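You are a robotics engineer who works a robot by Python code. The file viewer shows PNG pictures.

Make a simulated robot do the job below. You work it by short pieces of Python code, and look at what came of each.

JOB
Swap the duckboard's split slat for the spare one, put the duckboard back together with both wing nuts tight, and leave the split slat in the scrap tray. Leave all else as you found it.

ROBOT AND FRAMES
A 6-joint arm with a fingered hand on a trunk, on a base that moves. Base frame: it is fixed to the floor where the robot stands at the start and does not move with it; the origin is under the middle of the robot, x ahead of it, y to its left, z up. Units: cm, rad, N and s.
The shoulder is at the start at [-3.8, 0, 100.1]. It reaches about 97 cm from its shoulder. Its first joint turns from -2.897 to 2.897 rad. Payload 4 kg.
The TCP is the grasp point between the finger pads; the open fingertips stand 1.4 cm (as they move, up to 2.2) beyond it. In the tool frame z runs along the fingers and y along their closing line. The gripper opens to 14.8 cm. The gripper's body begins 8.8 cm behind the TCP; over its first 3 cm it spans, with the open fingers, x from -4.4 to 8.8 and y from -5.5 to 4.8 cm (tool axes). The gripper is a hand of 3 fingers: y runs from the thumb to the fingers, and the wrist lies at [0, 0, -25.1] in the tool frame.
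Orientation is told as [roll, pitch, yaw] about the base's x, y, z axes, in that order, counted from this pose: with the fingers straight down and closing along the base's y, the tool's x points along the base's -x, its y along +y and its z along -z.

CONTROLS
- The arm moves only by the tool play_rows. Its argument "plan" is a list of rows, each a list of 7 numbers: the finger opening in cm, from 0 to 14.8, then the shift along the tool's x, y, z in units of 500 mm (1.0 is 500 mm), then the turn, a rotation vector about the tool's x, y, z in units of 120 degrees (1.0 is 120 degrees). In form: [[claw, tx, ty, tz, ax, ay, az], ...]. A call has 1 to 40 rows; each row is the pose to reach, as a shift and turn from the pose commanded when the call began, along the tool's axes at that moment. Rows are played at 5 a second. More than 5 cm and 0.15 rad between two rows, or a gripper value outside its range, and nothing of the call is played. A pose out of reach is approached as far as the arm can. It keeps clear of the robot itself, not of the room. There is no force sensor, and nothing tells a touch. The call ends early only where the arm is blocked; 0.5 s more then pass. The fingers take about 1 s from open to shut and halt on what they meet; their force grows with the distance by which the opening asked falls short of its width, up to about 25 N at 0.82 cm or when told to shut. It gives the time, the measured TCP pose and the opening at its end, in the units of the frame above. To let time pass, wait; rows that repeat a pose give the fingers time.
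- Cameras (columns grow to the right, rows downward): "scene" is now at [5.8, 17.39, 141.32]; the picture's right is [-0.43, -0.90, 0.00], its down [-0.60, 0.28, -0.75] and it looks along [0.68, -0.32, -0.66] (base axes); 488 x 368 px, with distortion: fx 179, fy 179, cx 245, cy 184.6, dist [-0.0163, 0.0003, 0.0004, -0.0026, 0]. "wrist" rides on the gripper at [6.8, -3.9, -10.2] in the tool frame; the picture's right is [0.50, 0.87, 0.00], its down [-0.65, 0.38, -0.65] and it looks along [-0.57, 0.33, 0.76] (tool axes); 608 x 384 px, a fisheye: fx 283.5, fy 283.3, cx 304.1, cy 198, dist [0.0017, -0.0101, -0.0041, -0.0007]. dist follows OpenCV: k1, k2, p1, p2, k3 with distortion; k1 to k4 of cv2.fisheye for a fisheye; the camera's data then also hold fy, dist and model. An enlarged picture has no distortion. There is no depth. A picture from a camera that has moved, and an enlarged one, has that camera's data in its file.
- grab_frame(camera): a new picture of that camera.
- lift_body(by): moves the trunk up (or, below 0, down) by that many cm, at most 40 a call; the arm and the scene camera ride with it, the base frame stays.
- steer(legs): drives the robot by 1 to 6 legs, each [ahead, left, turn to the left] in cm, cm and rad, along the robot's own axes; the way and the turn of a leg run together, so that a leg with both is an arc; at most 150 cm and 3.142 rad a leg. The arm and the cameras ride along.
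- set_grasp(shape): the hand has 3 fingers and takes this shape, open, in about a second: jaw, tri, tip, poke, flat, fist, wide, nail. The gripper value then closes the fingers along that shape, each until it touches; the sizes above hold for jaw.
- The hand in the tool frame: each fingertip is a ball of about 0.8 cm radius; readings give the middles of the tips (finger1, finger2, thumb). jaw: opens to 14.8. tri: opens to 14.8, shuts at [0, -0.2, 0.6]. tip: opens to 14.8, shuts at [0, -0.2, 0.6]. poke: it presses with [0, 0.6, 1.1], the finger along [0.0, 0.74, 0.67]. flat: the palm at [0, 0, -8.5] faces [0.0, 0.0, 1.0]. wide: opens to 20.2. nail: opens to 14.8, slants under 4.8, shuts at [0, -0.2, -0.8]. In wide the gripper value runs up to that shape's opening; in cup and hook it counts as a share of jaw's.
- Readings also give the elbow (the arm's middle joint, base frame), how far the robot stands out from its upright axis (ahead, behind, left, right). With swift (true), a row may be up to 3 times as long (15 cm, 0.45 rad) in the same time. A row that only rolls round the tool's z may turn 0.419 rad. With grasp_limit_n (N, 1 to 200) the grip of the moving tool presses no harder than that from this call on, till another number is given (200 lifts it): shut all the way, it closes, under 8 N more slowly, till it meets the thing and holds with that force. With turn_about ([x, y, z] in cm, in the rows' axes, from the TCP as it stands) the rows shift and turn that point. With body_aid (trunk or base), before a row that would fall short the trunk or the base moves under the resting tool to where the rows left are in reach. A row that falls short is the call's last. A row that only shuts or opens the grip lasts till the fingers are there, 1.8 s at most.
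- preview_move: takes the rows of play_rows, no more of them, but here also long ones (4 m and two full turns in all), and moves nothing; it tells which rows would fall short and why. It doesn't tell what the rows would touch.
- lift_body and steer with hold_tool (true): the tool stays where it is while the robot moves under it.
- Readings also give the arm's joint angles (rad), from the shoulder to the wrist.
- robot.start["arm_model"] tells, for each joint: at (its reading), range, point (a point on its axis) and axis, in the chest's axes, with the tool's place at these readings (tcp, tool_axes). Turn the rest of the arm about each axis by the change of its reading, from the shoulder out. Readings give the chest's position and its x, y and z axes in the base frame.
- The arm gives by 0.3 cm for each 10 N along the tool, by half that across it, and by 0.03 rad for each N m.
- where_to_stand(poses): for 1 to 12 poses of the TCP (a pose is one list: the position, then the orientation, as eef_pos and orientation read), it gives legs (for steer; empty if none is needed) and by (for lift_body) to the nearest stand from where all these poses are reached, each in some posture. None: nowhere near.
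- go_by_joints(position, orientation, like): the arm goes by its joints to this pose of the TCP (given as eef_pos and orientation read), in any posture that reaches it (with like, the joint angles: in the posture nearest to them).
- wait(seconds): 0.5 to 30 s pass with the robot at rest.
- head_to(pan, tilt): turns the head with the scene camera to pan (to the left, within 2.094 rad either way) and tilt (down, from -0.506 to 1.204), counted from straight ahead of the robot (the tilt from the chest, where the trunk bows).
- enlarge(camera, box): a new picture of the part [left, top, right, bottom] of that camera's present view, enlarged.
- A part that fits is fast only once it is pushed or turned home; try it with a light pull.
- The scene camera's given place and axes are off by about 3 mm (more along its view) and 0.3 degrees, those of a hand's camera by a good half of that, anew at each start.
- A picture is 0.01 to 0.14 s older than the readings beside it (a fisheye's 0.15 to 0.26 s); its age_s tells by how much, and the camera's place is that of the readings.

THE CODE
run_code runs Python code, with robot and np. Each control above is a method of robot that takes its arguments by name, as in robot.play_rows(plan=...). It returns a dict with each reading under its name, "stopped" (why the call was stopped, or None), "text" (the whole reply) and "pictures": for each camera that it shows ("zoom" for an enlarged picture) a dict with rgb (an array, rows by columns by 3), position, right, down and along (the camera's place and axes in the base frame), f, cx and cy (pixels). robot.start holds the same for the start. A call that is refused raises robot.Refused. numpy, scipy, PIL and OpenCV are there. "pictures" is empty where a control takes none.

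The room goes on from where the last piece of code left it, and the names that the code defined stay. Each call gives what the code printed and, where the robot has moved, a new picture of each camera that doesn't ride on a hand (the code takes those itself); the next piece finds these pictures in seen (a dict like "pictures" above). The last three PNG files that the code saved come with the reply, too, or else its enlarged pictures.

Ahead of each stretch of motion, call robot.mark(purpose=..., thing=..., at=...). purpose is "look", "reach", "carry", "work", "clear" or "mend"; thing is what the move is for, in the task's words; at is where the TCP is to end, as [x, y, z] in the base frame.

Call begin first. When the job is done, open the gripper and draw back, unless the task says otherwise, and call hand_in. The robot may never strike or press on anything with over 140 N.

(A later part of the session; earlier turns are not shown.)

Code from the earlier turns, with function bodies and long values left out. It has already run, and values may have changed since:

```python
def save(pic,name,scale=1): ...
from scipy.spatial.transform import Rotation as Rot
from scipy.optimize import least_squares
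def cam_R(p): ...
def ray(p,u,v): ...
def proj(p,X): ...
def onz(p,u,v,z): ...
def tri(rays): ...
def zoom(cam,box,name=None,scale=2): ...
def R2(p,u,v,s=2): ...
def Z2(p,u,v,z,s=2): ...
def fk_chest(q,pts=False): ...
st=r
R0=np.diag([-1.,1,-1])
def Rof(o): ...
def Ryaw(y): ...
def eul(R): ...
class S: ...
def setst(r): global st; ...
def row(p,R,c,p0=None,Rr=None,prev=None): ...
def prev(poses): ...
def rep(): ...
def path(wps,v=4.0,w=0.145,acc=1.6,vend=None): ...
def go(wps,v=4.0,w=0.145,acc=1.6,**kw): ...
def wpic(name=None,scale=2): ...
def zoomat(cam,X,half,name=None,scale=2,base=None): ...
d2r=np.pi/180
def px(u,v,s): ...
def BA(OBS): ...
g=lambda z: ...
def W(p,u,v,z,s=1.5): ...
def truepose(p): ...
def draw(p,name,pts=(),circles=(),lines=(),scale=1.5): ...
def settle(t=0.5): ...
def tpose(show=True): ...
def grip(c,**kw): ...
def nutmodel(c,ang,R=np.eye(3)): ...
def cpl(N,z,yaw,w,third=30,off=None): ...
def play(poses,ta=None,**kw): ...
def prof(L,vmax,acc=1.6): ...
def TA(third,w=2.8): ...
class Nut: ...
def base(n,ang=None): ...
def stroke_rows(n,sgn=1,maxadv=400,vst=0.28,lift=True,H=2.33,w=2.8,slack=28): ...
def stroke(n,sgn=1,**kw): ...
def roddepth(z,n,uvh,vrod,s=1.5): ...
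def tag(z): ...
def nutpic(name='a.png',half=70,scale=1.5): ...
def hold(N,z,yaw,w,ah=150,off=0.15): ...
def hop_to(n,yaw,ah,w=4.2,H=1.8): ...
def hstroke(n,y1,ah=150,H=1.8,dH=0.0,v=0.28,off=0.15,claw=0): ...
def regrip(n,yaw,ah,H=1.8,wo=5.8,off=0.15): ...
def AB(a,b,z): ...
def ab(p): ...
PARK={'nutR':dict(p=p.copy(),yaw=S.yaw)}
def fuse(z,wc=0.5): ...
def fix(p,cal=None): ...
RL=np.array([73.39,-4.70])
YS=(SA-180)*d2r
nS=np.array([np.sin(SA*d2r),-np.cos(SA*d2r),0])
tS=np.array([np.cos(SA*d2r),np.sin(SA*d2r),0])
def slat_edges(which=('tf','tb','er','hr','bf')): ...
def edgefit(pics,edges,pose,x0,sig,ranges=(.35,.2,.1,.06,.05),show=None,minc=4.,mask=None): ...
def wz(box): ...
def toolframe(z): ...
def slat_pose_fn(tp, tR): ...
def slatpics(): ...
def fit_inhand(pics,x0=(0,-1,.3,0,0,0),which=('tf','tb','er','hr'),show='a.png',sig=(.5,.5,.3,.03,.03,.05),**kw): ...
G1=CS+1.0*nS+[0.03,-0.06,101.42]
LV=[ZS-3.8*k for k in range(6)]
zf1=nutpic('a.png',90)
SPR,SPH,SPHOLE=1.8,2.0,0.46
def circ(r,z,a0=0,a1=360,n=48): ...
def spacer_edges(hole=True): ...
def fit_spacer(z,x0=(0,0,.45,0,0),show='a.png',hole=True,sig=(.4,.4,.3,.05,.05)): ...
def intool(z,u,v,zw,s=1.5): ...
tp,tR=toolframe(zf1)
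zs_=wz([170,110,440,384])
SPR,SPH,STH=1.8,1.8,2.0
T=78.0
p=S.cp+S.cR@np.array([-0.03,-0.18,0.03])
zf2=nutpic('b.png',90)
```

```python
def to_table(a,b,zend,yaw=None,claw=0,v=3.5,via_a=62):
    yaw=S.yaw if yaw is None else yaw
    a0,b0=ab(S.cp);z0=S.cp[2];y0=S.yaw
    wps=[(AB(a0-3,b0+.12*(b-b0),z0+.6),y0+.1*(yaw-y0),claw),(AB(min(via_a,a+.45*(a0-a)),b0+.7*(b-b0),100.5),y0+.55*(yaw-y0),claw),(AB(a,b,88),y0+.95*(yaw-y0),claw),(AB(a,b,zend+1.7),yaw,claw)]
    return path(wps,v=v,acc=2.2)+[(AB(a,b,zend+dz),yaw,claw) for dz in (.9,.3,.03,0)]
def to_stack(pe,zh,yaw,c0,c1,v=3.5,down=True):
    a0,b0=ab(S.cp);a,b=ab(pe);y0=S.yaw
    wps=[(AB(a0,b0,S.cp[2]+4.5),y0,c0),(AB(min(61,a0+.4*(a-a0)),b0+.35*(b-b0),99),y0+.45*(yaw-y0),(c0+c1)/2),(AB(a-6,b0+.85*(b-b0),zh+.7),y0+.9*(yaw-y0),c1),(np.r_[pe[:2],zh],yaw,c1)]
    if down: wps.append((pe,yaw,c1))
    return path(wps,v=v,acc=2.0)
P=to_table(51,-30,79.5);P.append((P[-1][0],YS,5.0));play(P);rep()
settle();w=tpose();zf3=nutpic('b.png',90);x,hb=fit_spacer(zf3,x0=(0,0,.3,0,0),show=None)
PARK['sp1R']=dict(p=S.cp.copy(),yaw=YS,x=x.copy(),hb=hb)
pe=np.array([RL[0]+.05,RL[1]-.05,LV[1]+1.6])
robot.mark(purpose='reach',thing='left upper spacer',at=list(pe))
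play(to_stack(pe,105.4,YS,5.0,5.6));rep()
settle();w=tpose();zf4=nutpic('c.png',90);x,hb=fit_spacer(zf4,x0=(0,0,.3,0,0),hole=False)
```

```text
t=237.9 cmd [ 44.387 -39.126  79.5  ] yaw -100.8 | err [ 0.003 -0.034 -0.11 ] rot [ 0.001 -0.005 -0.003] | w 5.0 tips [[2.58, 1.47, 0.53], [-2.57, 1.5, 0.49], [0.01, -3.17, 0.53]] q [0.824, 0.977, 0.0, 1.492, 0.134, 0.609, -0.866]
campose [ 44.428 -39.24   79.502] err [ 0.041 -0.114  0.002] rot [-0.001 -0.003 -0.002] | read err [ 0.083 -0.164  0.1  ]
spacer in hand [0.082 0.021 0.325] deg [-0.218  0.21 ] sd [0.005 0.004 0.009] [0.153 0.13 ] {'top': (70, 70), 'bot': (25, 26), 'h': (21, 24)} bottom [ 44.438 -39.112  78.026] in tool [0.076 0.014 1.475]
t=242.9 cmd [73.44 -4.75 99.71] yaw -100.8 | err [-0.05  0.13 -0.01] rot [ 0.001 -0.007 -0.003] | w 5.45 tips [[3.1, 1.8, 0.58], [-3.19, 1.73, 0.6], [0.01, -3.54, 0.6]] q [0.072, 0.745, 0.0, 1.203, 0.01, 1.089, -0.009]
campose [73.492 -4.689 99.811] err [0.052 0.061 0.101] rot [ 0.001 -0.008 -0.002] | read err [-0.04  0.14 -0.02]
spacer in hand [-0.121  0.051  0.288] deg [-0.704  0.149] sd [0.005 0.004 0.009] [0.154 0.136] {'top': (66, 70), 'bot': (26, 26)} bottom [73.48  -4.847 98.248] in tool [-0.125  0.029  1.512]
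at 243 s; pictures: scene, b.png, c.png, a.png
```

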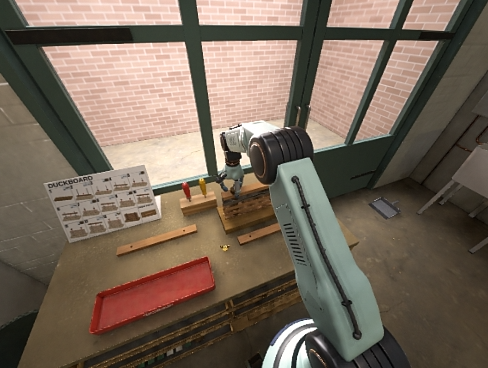

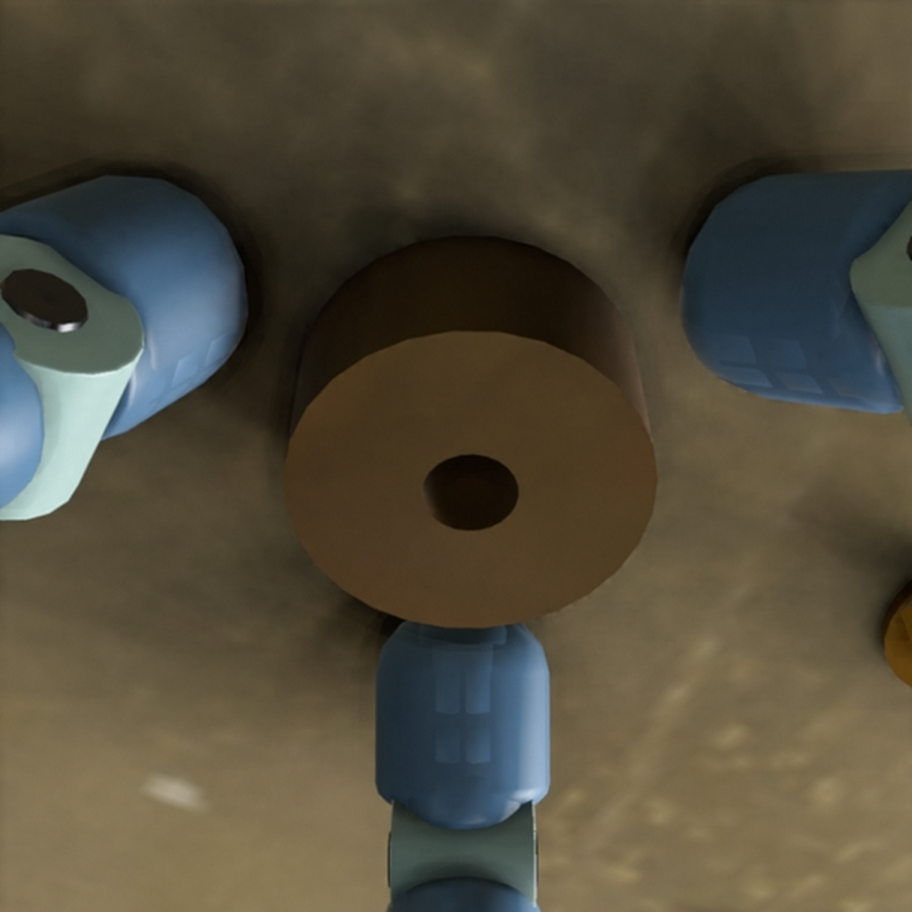

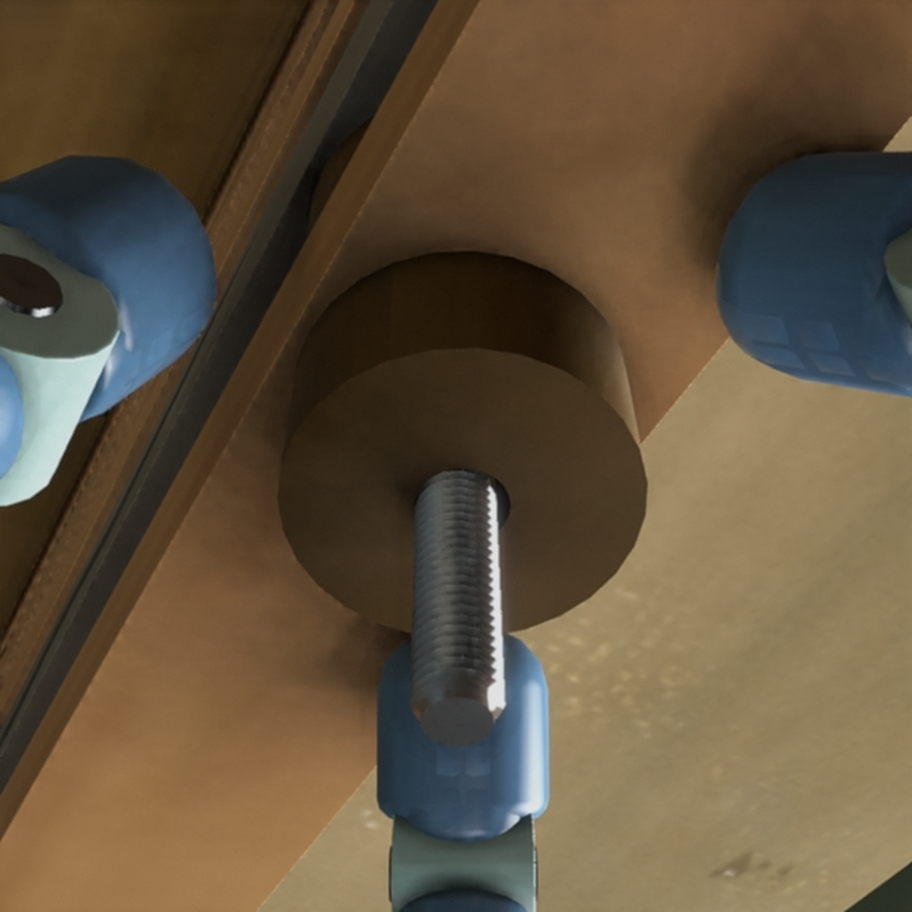

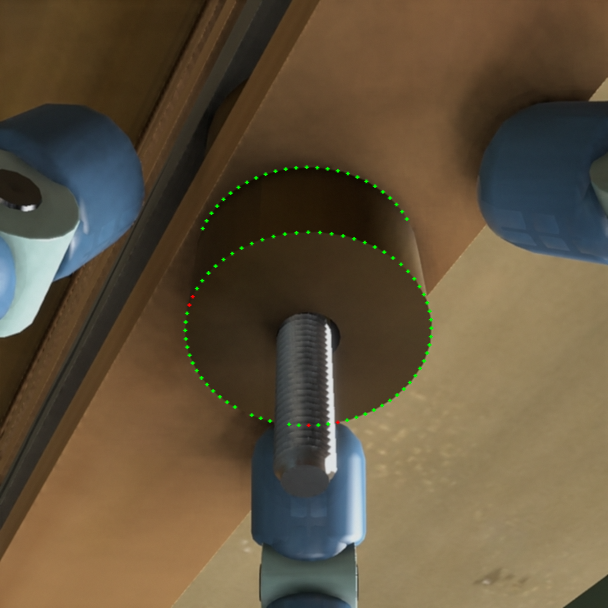

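```python
print(intool(zf4,456,721,102.84))
robot.mark(purpose='carry',thing='left upper spacer',at=list(AB(51,20,T+1.55)))
p=S.cp+S.cR@np.array([-0.1,0.0,0.0])
play([(p,YS,4.6),(p,YS,0)]+[(p+[0,0,dz],YS,0) for dz in (.2,.8,1.8,3,4.2,5.3,5.9,6.1)],grasp_limit_n=4);rep()
settle();w=tpose();zf5=nutpic('b.png',90);x,hb=fit_spacer(zf5,x0=(0,0,.3,0,0),show=None)
PL=p.copy()
assert abs(x[2]-.3)<.3 and st['gripper_width']>2.3
P=to_table(51,20,79.56);P.append((P[-1][0],YS,5.0));play(P);rep()
settle();w=tpose();zf6=nutpic('c.png',90);x,hb=fit_spacer(zf6,x0=(0,0,.3,0,0),show=None)
PARK['sp1L']=dict(p=S.cp.copy(),yaw=YS,x=x.copy(),hb=hb)
G2=G1+[-0.02,-0.1,-3.8]
robot.mark(purpose='reach',thing='second slat',at=list(G2))
play(to_stack(G2,103,YS,5.0,7.6));rep()
settle();w=tpose();sp=slatpics();x,hb=fit_inhand(sp,x0=(0,-1,.55,0,0,0),which=('tf','tb','er'))
```

```text
(array([ 73.433,  -4.884, 102.84 ]), array([-0.162,  0.014, -3.08 ]))
t=246.5 cmd [ 73.421  -4.848 105.81 ] yaw -100.8 | err [-0.041 -0.132 -0.13 ] rot [ 0.001 -0.003 -0.003] | w 2.61 tips [[1.84, 1.12, 0.44], [-1.93, 1.1, 0.6], [0.05, -2.09, 0.56]] q [0.077, 0.689, 0.0, 1.127, 0.01, 1.222, -0.014]
campose [ 73.466  -4.937 105.675] err [ 0.045 -0.089 -0.135] rot [ 0.001 -0.004 -0.002] | read err [-0.051 -0.122 -0.14 ]
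spacer in hand [-0.084  0.179  0.275] deg [-1.027 -0.976] sd [0.006 0.004 0.01 ] [0.198 0.162] {'top': (50, 50), 'bot': (18, 18), 'h': (22, 24)} bottom [ 73.582  -4.972 104.218] in tool [-0.053  0.147  1.525]
t=252.3 cmd [53.867  9.967 79.56 ] yaw -100.8 | err [-0.087 -0.047 -0.18 ] rot [ 0.001 -0.003  0.   ] | w 5.07 tips [[2.59, 1.53, 0.53], [-2.64, 1.52, 0.5], [-0.01, -3.18, 0.5]] q [-0.178, 0.747, 0.0, 2.059, -0.072, 0.234, 0.314]
campose [53.894  9.937 79.576] err [ 0.027 -0.03   0.016] rot [-0.001 -0.003 -0.002] | read err [-0.077 -0.037 -0.13 ]
spacer in hand [-0.038  0.193  0.321] deg [-0.2   0.23] sd [0.005 0.004 0.009] [0.152 0.131] {'top': (67, 67), 'bot': (26, 26), 'h': (24, 24)} bottom [54.059  9.871 78.089] in tool [-0.045  0.187  1.479]
t=256.5 cmd [ 72.175 -16.852  97.62 ] yaw -100.8 | err [-0.205  0.022 -0.19 ] rot [ 0.001 -0.001 -0.002] | w 7.52 tips [[3.92, 2.25, 0.64], [-3.93, 2.28, 0.55], [0.0, -4.59, 0.58]] q [0.265, 0.843, 0.0, 1.086, 0.031, 1.117, -0.211]
campose [ 72.057 -17.01   97.55 ] err [-0.118 -0.158 -0.07 ] rot [-0.    -0.002 -0.003] | read err [-0.195  0.022 -0.14 ]
slat in hand [ 0.114 -0.926  0.642] deg [-0.204  0.197  0.297] sd [0.042 0.003 0.016] [0.285 0.038 0.013] {'tf': (99, 99), 'tb': (103, 103), 'er': (11, 12)}
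hole bottoms R,L [ 68.9   -28.424  96.267] [73.542 -4.877 96.184]
at 257 s; pictures: scene, b.png, c.png, a.png
```

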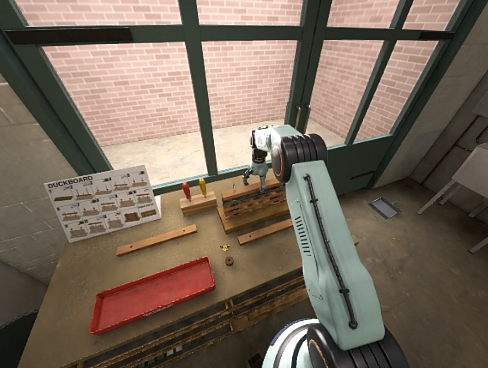

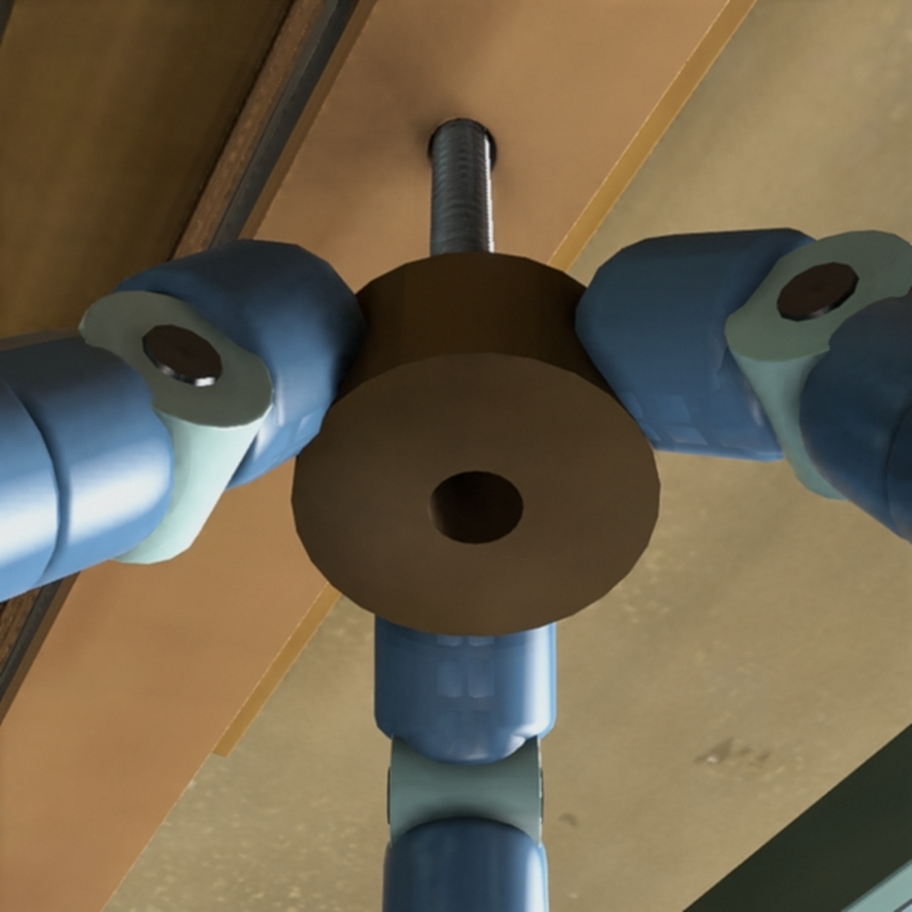

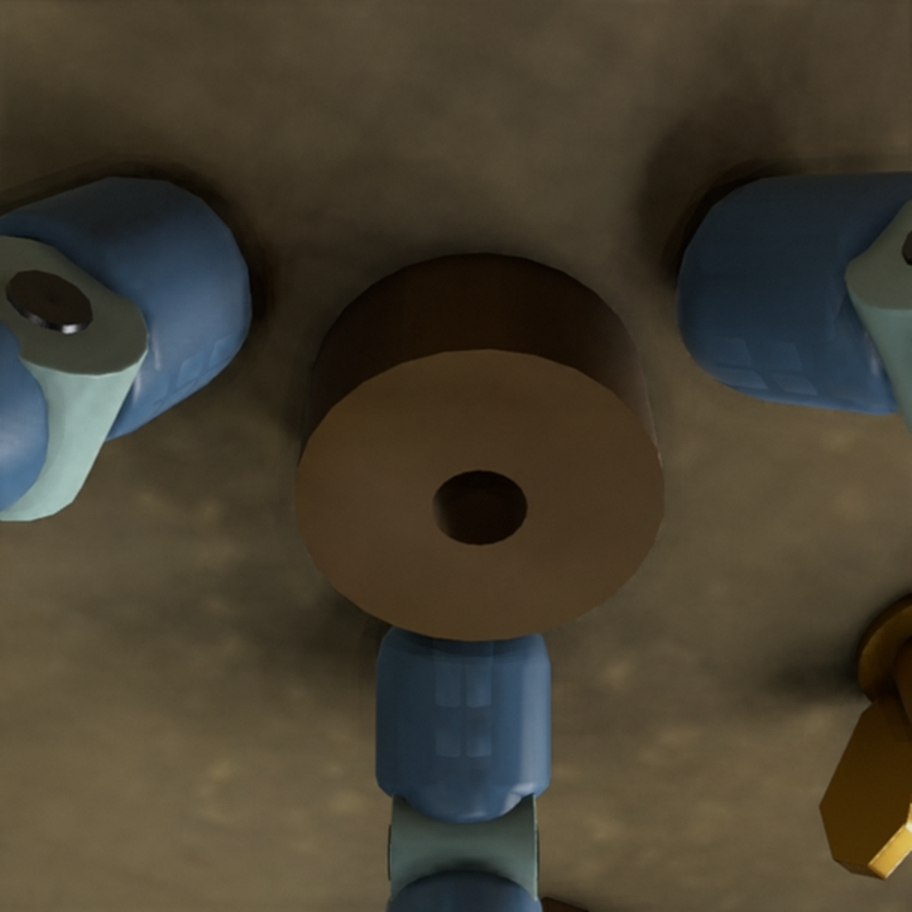

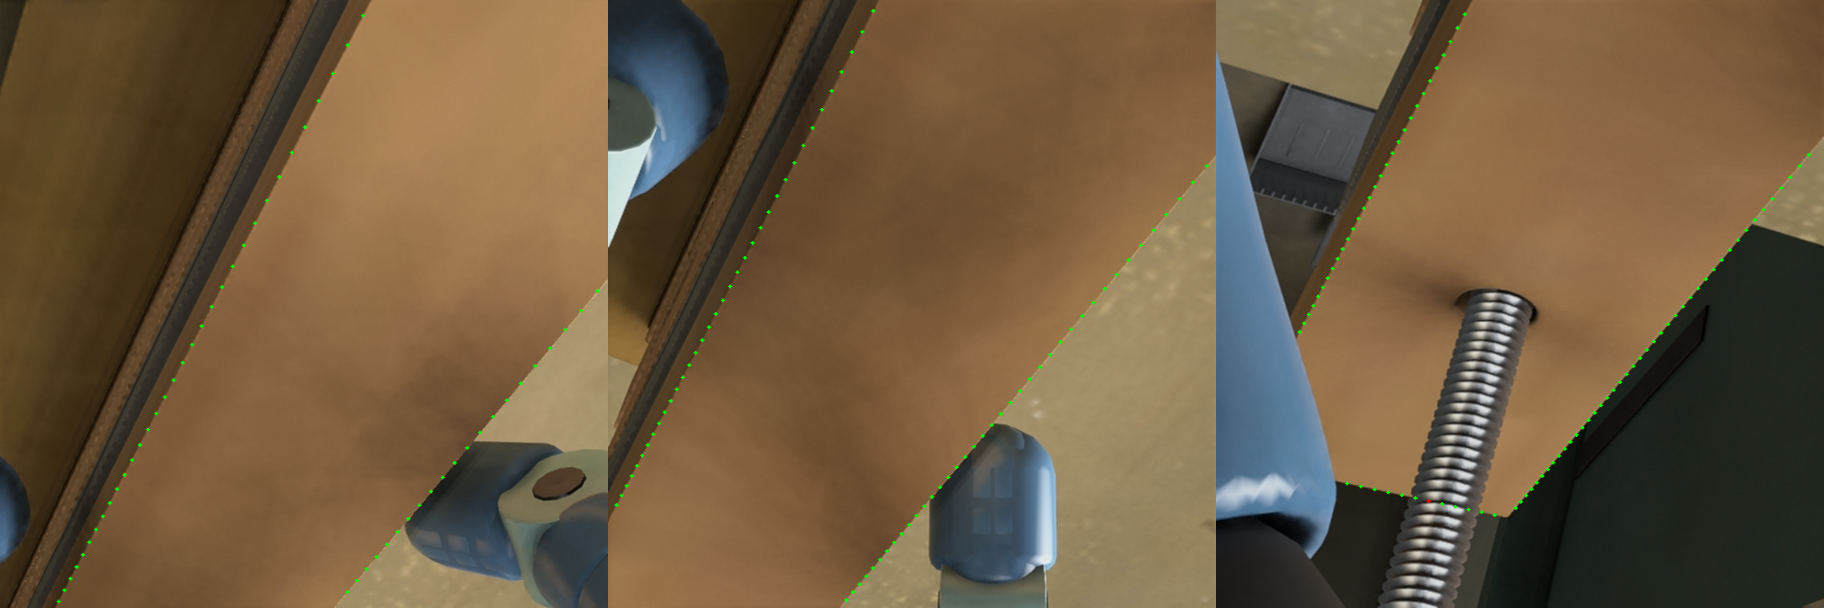

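```python
REF2=dict(cp=S.cp.copy(),x=x.copy(),hb=hb,pics=sp)
sref2=zoomat('scene',[*RL,100],24,None,2,seen['scene'])
robot.mark(purpose='carry',thing='second slat',at=list(AB(50,-5,79.5)))
p=S.cp+S.cR@np.array([0.08,0.05,0.0])
play([(p,YS,6.4),(p,YS,0)],grasp_limit_n=4);rep();settle(.8);rep()
play([(p+[0,0,dz],YS,0) for dz in (.15,.5,1.1,1.9,2.8,3.7,4.6,5.5,6.4,7.2,7.7,7.9)]);rep()
settle();w=tpose();rep()
sp=slatpics();x,hb=fit_inhand(sp,x0=(0,-1.05,.55,.03,0,0))
se3=zoomat('scene',AB(73,4,100),34,'b.png',2,seen['scene'])
```

```text
t=258.7 cmd [ 72.239 -16.782  97.62 ] yaw -100.8 | err [-0.079 -0.048 -0.09 ] rot [ 0.    -0.003 -0.002] | w 5.03 tips [[2.5, 1.44, 0.55], [-2.78, 1.63, 0.56], [-0.03, -3.66, 0.6]] q [0.264, 0.845, 0.0, 1.079, 0.031, 1.119, -0.208]
t=259.5 cmd [ 72.239 -16.782  97.62 ] yaw -100.8 | err [-0.079 -0.048 -0.04 ] rot [ 0.    -0.003 -0.002] | w 4.58 tips [[1.62, 1.11, 0.59], [-2.63, 1.47, 0.46], [-0.06, -3.61, 0.63]] q [0.264, 0.845, 0.0, 1.079, 0.031, 1.121, -0.208]
t=262.5 cmd [ 72.239 -16.782 105.52 ] yaw -100.8 | err [-0.139  0.032 -0.01 ] rot [ 0.    -0.003 -0.002] | w 3.81 tips [[1.12, 0.59, 0.41], [-2.13, 1.25, 0.4], [0.06, -2.98, 0.48]] q [0.265, 0.77, 0.0, 0.991, 0.03, 1.281, -0.206]
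campose [ 72.132 -16.993 105.42 ] err [-0.107 -0.21  -0.1  ] rot [-0.001 -0.002 -0.002] | read err [-0.179  0.052 -0.04 ]
t=263.4 cmd [ 72.239 -16.782 105.52 ] yaw -100.8 | err [-0.179  0.052 -0.04 ] rot [ 0.    -0.003 -0.002] | w 1.11 tips [[0.37, 0.15, 0.58], [-1.33, 0.7, 0.58], [-0.02, -1.78, 0.55]] q [0.265, 0.77, 0.0, 0.99, 0.03, 1.283, -0.206]
slat in hand [ 2.437 -1.106  0.669] deg [2.389 5.79  2.497] sd [0.29  0.018 0.063] [2.102 0.638 0.401] {'tf': (4, 5), 'tb': (13, 22), 'er': (0, 0), 'hr': (3, 5)}
hole bottoms R,L [ 68.815 -26.111 105.351] [ 74.382  -2.89  102.946]
at 264 s; pictures: scene, a.png, b.png
```

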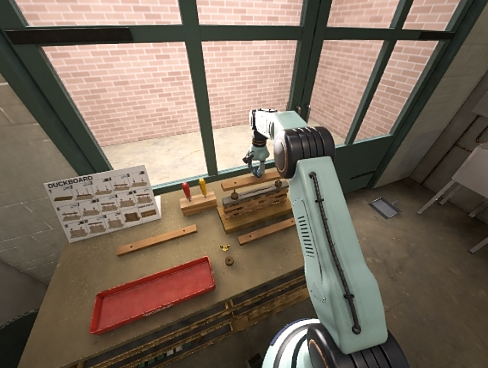

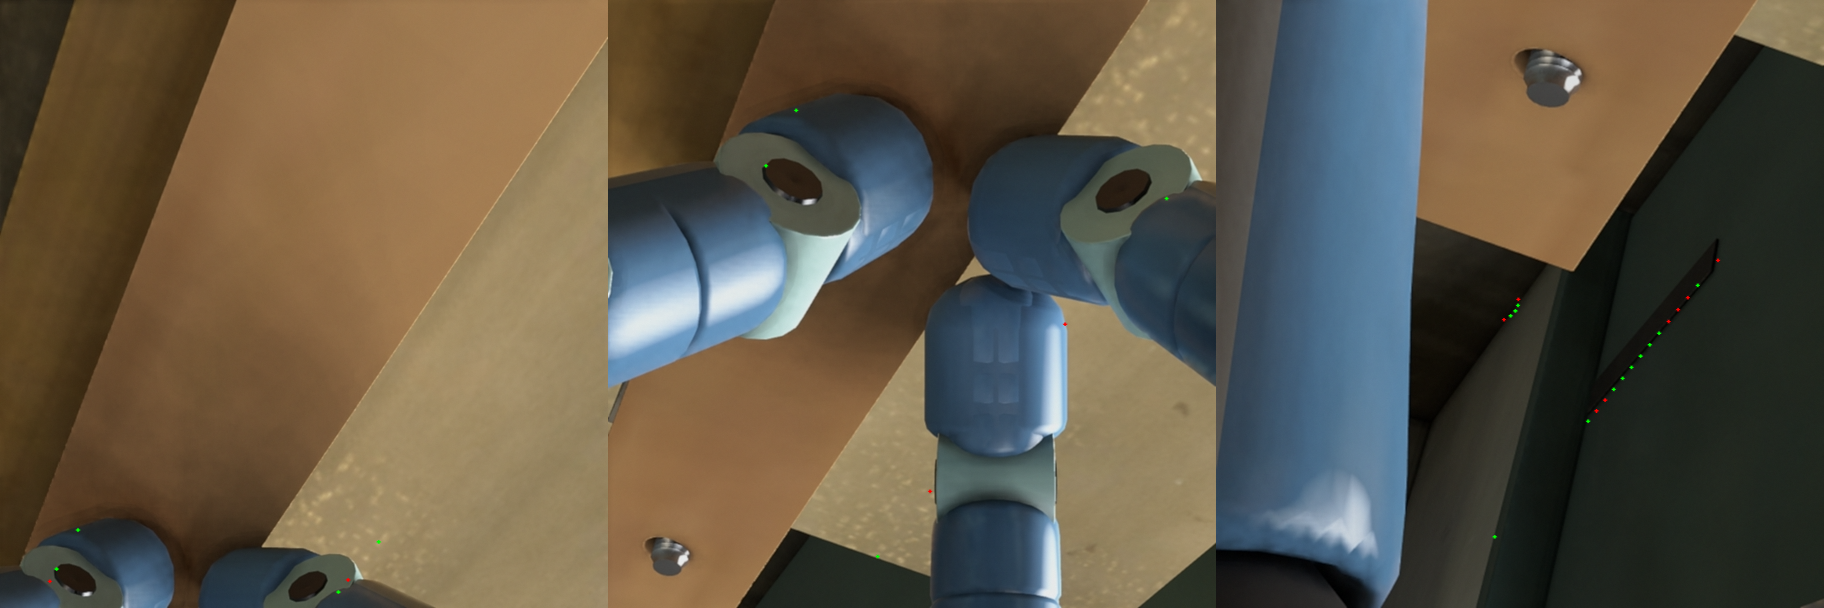

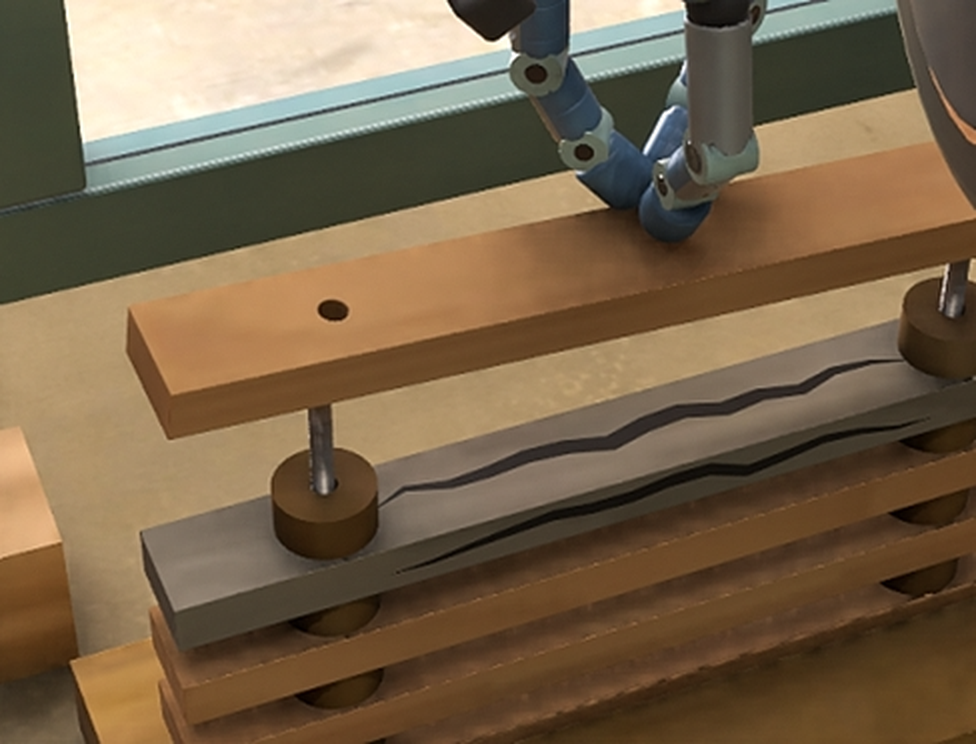

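```python
se4=tag(zoomat('scene',[*RL,103],16,'b.png',2,seen['scene']))
del se4['cp']
zr_=wz([150,170,330,350]);save(zr_,'c.png',1.5)
for z_ in (103.5,104,104.5,105): print(z_,W(se3,332,309,z_,2))
print(W(sp[2],1547-1216,65,102.4,1),W(sp[2],1551-1216,93,102.84,1))
```

```text
103.5 [ 73.526  -5.527 103.5  ]
104 [ 73.016  -5.248 104.   ]
104.5 [ 72.505  -4.969 104.5  ]
105 [ 71.994  -4.689 105.   ]
[ 68.713 -28.52  102.4  ] [ 68.876 -28.531 102.84 ]
at 264 s; pictures: b.png, c.png
```

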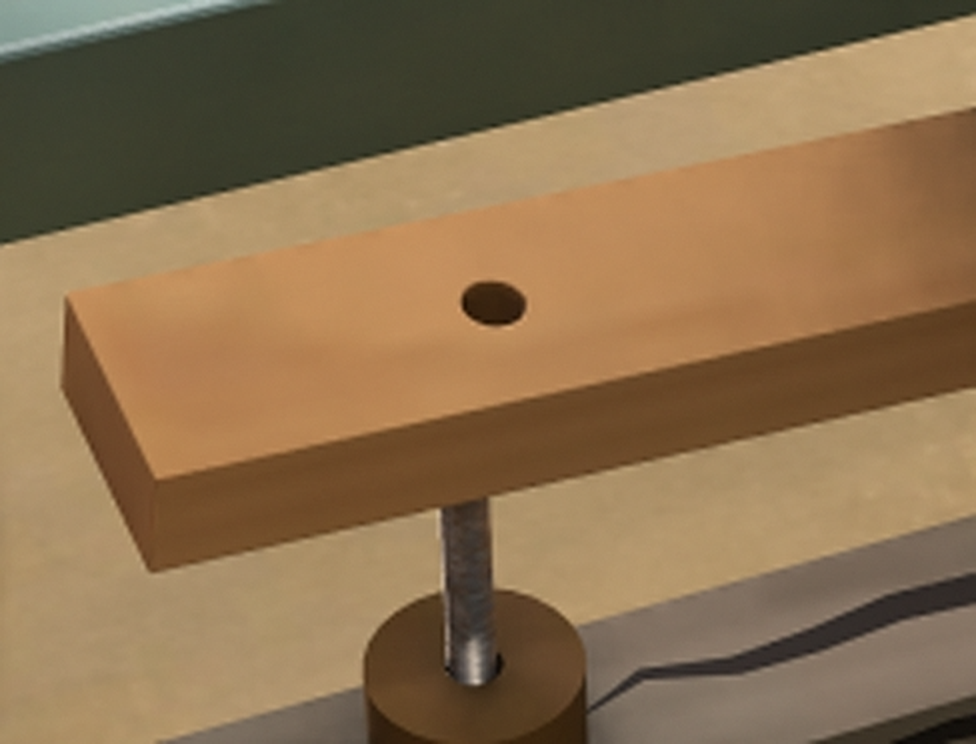

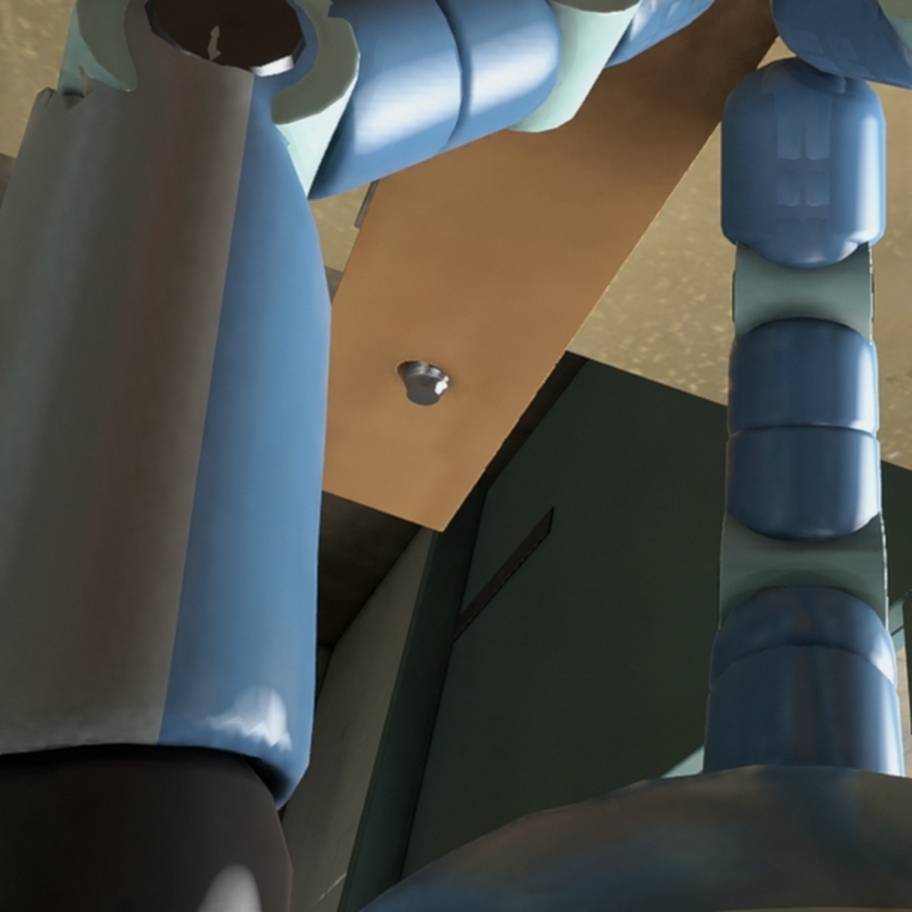

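```python
def world_pose_fn(c0=np.zeros(3)):
    # slat axes: x along the rods' line to the left, y to the back, z up (mirror image, the slat is symmetric)
    B=np.stack([tS,nS,[0,0,1.]],1)
    return lambda x:(np.array(x[:3]),B@Rot.from_euler('xyz',x[3:6]).as_matrix())
fnw=world_pose_fn()
pts=[(se4,67,295,2,(18,2,0)),(se4,158,481,2,(18,-2,0)),(se4,151,573,2,(18,-2,-2)),(se4,61,388,2,(18,2,-2)),(se4,494,303,2,(12,0,0)),(zr_,444,531,1.5,(-18,2,0)),(sp[2],1547-1216,65,1,(-12,0,0)),(sp[0],236,0,1,None),(sp[0],22,555,1,None)]
def res(x):
    p0,Rm=fnw(x);o=[]
    for z,u,v,s,m in pts:
        if m is not None: o+=list((proj(fix(z),p0+Rm@np.array(m))[0]-px(u,v,s))/ (z['f']/np.linalg.norm(z['position']-p0)))
        else:
            oo,d=ray(fix(z),*px(u,v,s));e0=p0+Rm@np.array([0,-2,0]);nn=np.cross(d,Rm[:,0]);o.append((e0-oo)@nn/np.linalg.norm(nn))
    return np.array(o)
s=least_squares(res,[70.5,-16.7,103.6,.1,-.1,0]);print(s.x[:3],np.degrees(s.x[3:]),s.fun)
x,sd,info=edgefit(sp+[se4],slat_edges(('tf','tb','er','el','hl')),fnw,s.x,(.3,.3,.3,.05,.03,.03),show='a.png',ranges=(.2,.1,.06))
p0,Rm=fnw(x);print(x[:3],np.degrees(x[3:]),sd,info)
for s_ in (-1,1): print('hole top',p0+Rm@[12*s_,0,0],'bottom',p0+Rm@[12*s_,0,-2])
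XH=x.copy()
```

```text
[ 70.459 -16.697 103.564] [ 5.636 -5.521 -2.458] [-0.009 -0.039 -0.016 -0.015 -0.007  0.048  0.012  0.012  0.022 -0.003 -0.017 -0.007  0.014  0.007 -0.009  0.014]
[ 70.463 -16.684 103.572] [ 5.466 -5.425 -2.417] [0.002 0.004 0.003 0.002 0.    0.   ] {'tf': (102, 102), 'tb': (177, 177), 'er': (13, 13), 'el': (19, 19), 'hl': (28, 28)}
hole top [ 68.732 -28.504 102.438] bottom [ 68.948 -28.345 100.456]
hole top [ 72.195  -4.863 104.707] bottom [ 72.41   -4.705 102.725]
at 264 s; pictures: none, as the robot has not moved
```

```python
MX=np.diag([1.,1,-1])
def PZ(p,R,c):
    y,t0,t1=Rot.from_matrix(R@R0.T).as_euler('zxy');y+=2*np.pi*np.round((S.yaw-y)/(2*np.pi))
    return (np.array(p,float),y,c,(t0,t1))
def Rtool(e): 
    tl=e[3] if len(e)>3 else (0,0);return Rof([tl[0],tl[1],0])@R0.T@Ryaw(e[1])
p0,Rm=fnw(XH);Rt=Rm@MX;pg=p0+Rm@np.array([0.05,1.0,-.66])
print(np.abs(Rtool(PZ(pg,Rt,0))-Rt).max(),pg,PZ(pg,Rt,0))
robot.mark(purpose='mend',thing='second slat',at=list(pg))
up=Rm[:,2];c=S.cp.copy()
P=[(c+[0,0,.4],YS,1.5),(c+[0,0,.6],YS,5),(c+[0,0,.6],YS,8)]
play(P+[PZ((c+[0,0,.6]+pg+2.6*up)/2,Rot.from_matrix([S.cR,Rt]).mean().as_matrix(),8),PZ(pg+2.4*up,Rt,8),PZ(pg+1.4*up,Rt,8),PZ(pg+.5*up,Rt,8),PZ(pg,Rt,8)]);rep()
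settle();w=tpose();sp=slatpics();x,hb=fit_inhand(sp,x0=(0,-1,.62,0,0,0),which=('tf','tb','er'))
```

```text
4.440892098500626e-16 [ 71.525 -16.735 103.018] (array([ 71.525, -16.735, 103.018]), np.float64(-1.7250737031280696), 0, (np.float64(0.07939626210734763), np.float64(-0.10844517595213787)))
t=266.3 cmd [ 71.525 -16.735 103.018] yaw -98.8 | err [-0.075  0.145 -0.038] rot [-0.001  0.004 -0.   ] | w 7.89 tips [[4.17, 2.38, 0.62], [-4.12, 2.35, 0.57], [0.0, -4.83, 0.57]] q [0.312, 0.716, 0.0, 1.175, 0.166, 1.098, -0.353]
campose [ 71.511 -16.677 102.949] err [-0.014  0.059 -0.069] rot [-0.001  0.002  0.001] | read err [-0.075  0.115 -0.038]
slat in hand [-0.086 -0.96   0.604] deg [ 0.219 -0.24  -0.045] sd [0.037 0.003 0.013] [0.238 0.036 0.013] {'tf': (98, 98), 'tb': (105, 106), 'er': (13, 13)}
hole bottoms R,L [ 69.008 -28.347 100.333] [ 72.429  -4.708 102.674]
at 267 s; pictures: scene, a.png
```

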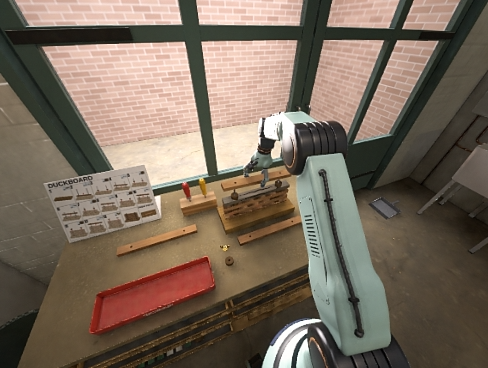

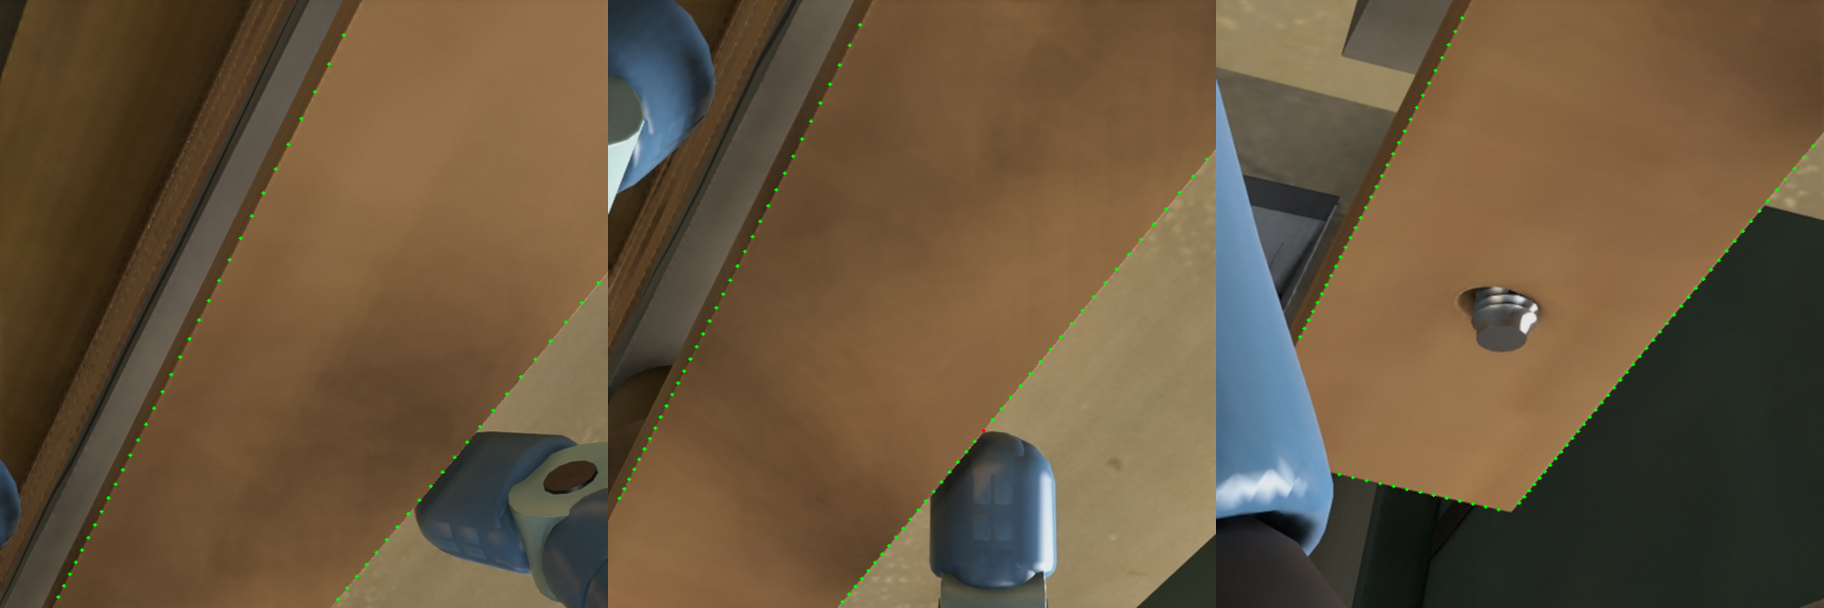

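```python
pg2=S.cp+S.cR@np.array([-0.08,0.0,0.17]);Rt=S.cR.copy()
play([PZ(pg2,Rt,6.6),PZ(pg2,Rt,0)],grasp_limit_n=4);print(st['clock'],st['gripper_width'],st['fingertips'])
for i in range(3): settle(.8);print(st['clock'],st['gripper_width'],st['fingertips'],S.p-S.cp)
w=tpose();sp=slatpics();x,hb=fit_inhand(sp,x0=(0,-1,.77,0,0,0),which=('tf','tb','er'))
se3=zoomat('scene',AB(73,4,102),30,'b.png',2,seen['scene'])
```

```text
268.3 5.2 [[3.04, 1.78, 0.59], [-2.68, 1.65, 0.57], [0.05, -3.64, 0.64]]
269.1 4.83 [[3.04, 1.78, 0.59], [-2.14, 1.52, 0.8], [-0.05, -3.7, 0.7]] [-0.192 -0.05   0.018]
269.9 4.75 [[3.04, 1.78, 0.59], [-1.4, 1.22, 0.77], [0.0, -3.95, 0.57]] [-0.202 -0.09  -0.002]
270.7 4.63 [[2.5, 1.53, 0.5], [-0.73, 1.14, 0.74], [0.02, -4.28, 0.61]] [ 0.058 -0.01  -0.032]
campose [ 71.582 -16.9   102.741] err [ 0.05 -0.1  -0.1 ] rot [-0.001  0.003  0.001] | read err [ 0.058 -0.01  -0.032]
slat in hand [ 0.044 -1.718  0.79 ] deg [ 1.332 -0.457 -1.592] sd [0.043 0.002 0.011] [0.304 0.048 0.017] {'tf': (73, 73), 'tb': (111, 113), 'er': (11, 11)}
hole bottoms R,L [ 68.666 -28.302 100.26 ] [ 71.432  -4.579 102.626]
at 271 s; pictures: scene, a.png, b.png
```

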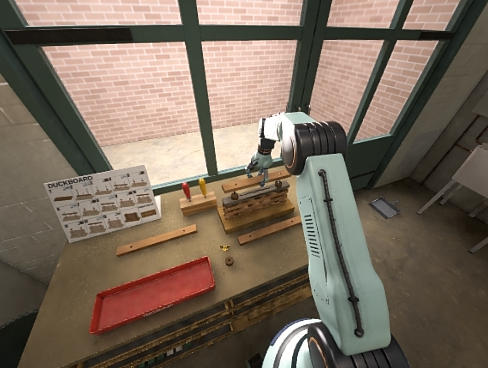

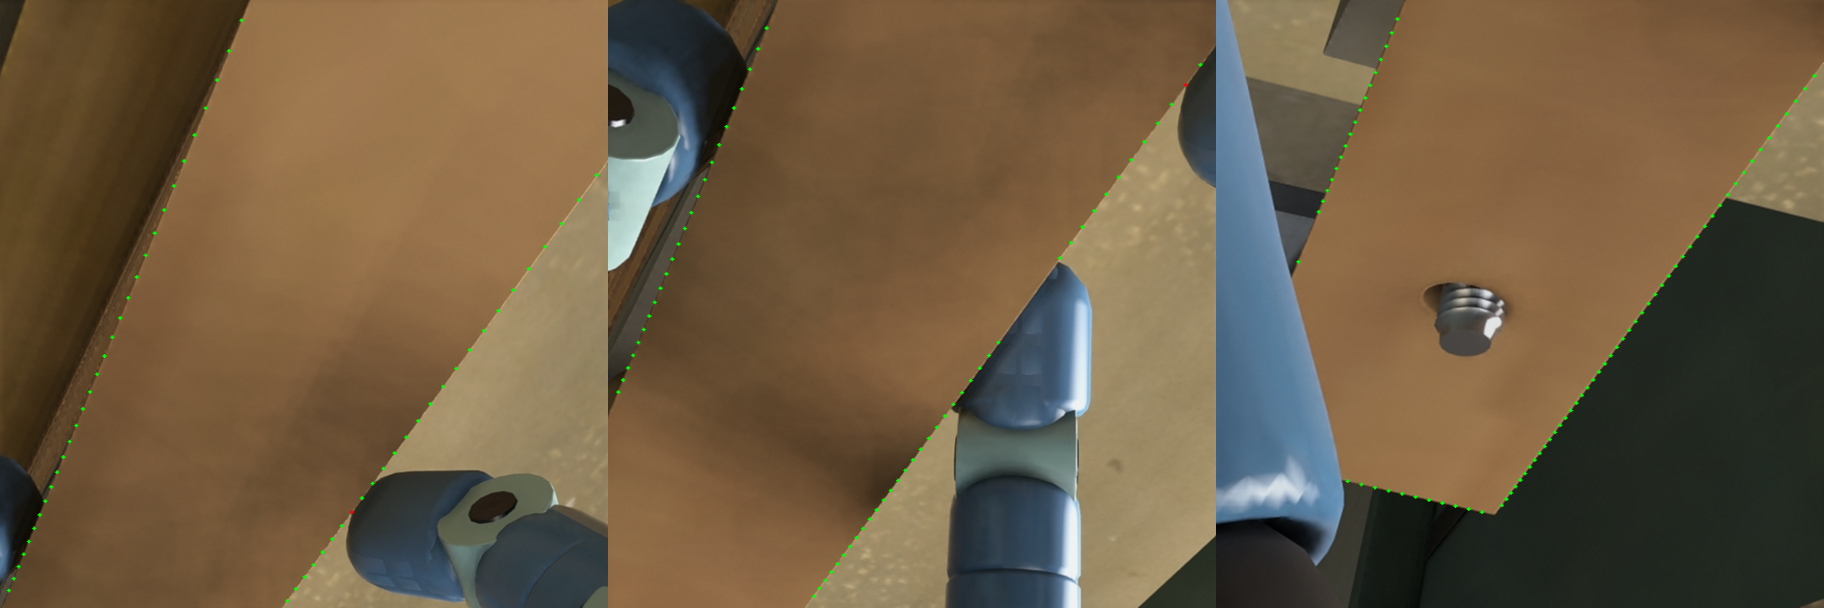

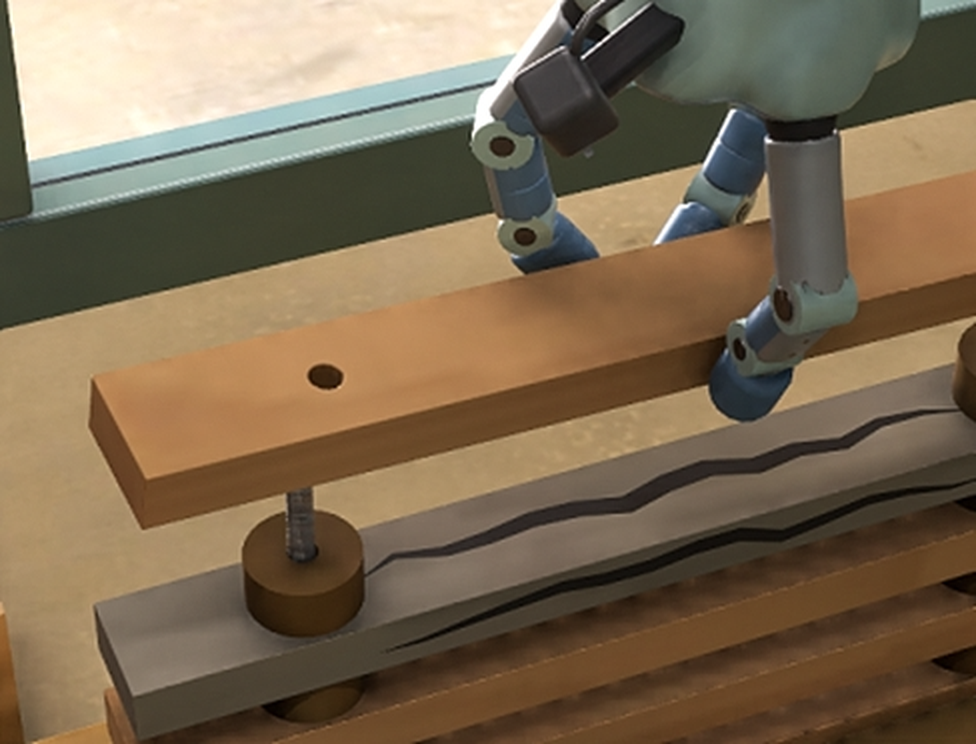

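```python
for i in range(3): settle(.7);print(st['clock'],st['gripper_width'],st['fingertips'],S.p-S.cp)
w=tpose();sp=slatpics();x,hb=fit_inhand(sp,x0=(0,-1.8,.8,0.02,0,-.03),which=('tf','tb','er'))
se3=zoomat('scene',AB(73,4,102),30,'b.png',2,seen['scene'])
```

```text
271.4 4.62 [[2.43, 1.4, 0.39], [-0.73, 1.14, 0.74], [0.02, -4.28, 0.61]] [ 0.048 -0.01  -0.032]
272.1 4.62 [[2.43, 1.4, 0.39], [-0.73, 1.14, 0.74], [0.02, -4.28, 0.61]] [ 0.048 -0.01  -0.032]
272.8 4.62 [[2.43, 1.4, 0.39], [-0.73, 1.14, 0.74], [0.02, -4.28, 0.61]] [ 0.048 -0.01  -0.042]
campose [ 71.572 -16.897 102.73 ] err [ 0.04  -0.097 -0.111] rot [-0.001  0.003  0.002] | read err [ 0.048 -0.01  -0.042]
slat in hand [ 0.06  -1.614  0.832] deg [ 0.854 -0.451 -1.991] sd [0.036 0.002 0.011] [0.265 0.041 0.014] {'tf': (83, 83), 'tb': (108, 108), 'er': (12, 12)}
hole bottoms R,L [ 68.829 -28.313 100.313] [ 71.426  -4.57  102.665]
at 273 s; pictures: scene, a.png, b.png
```

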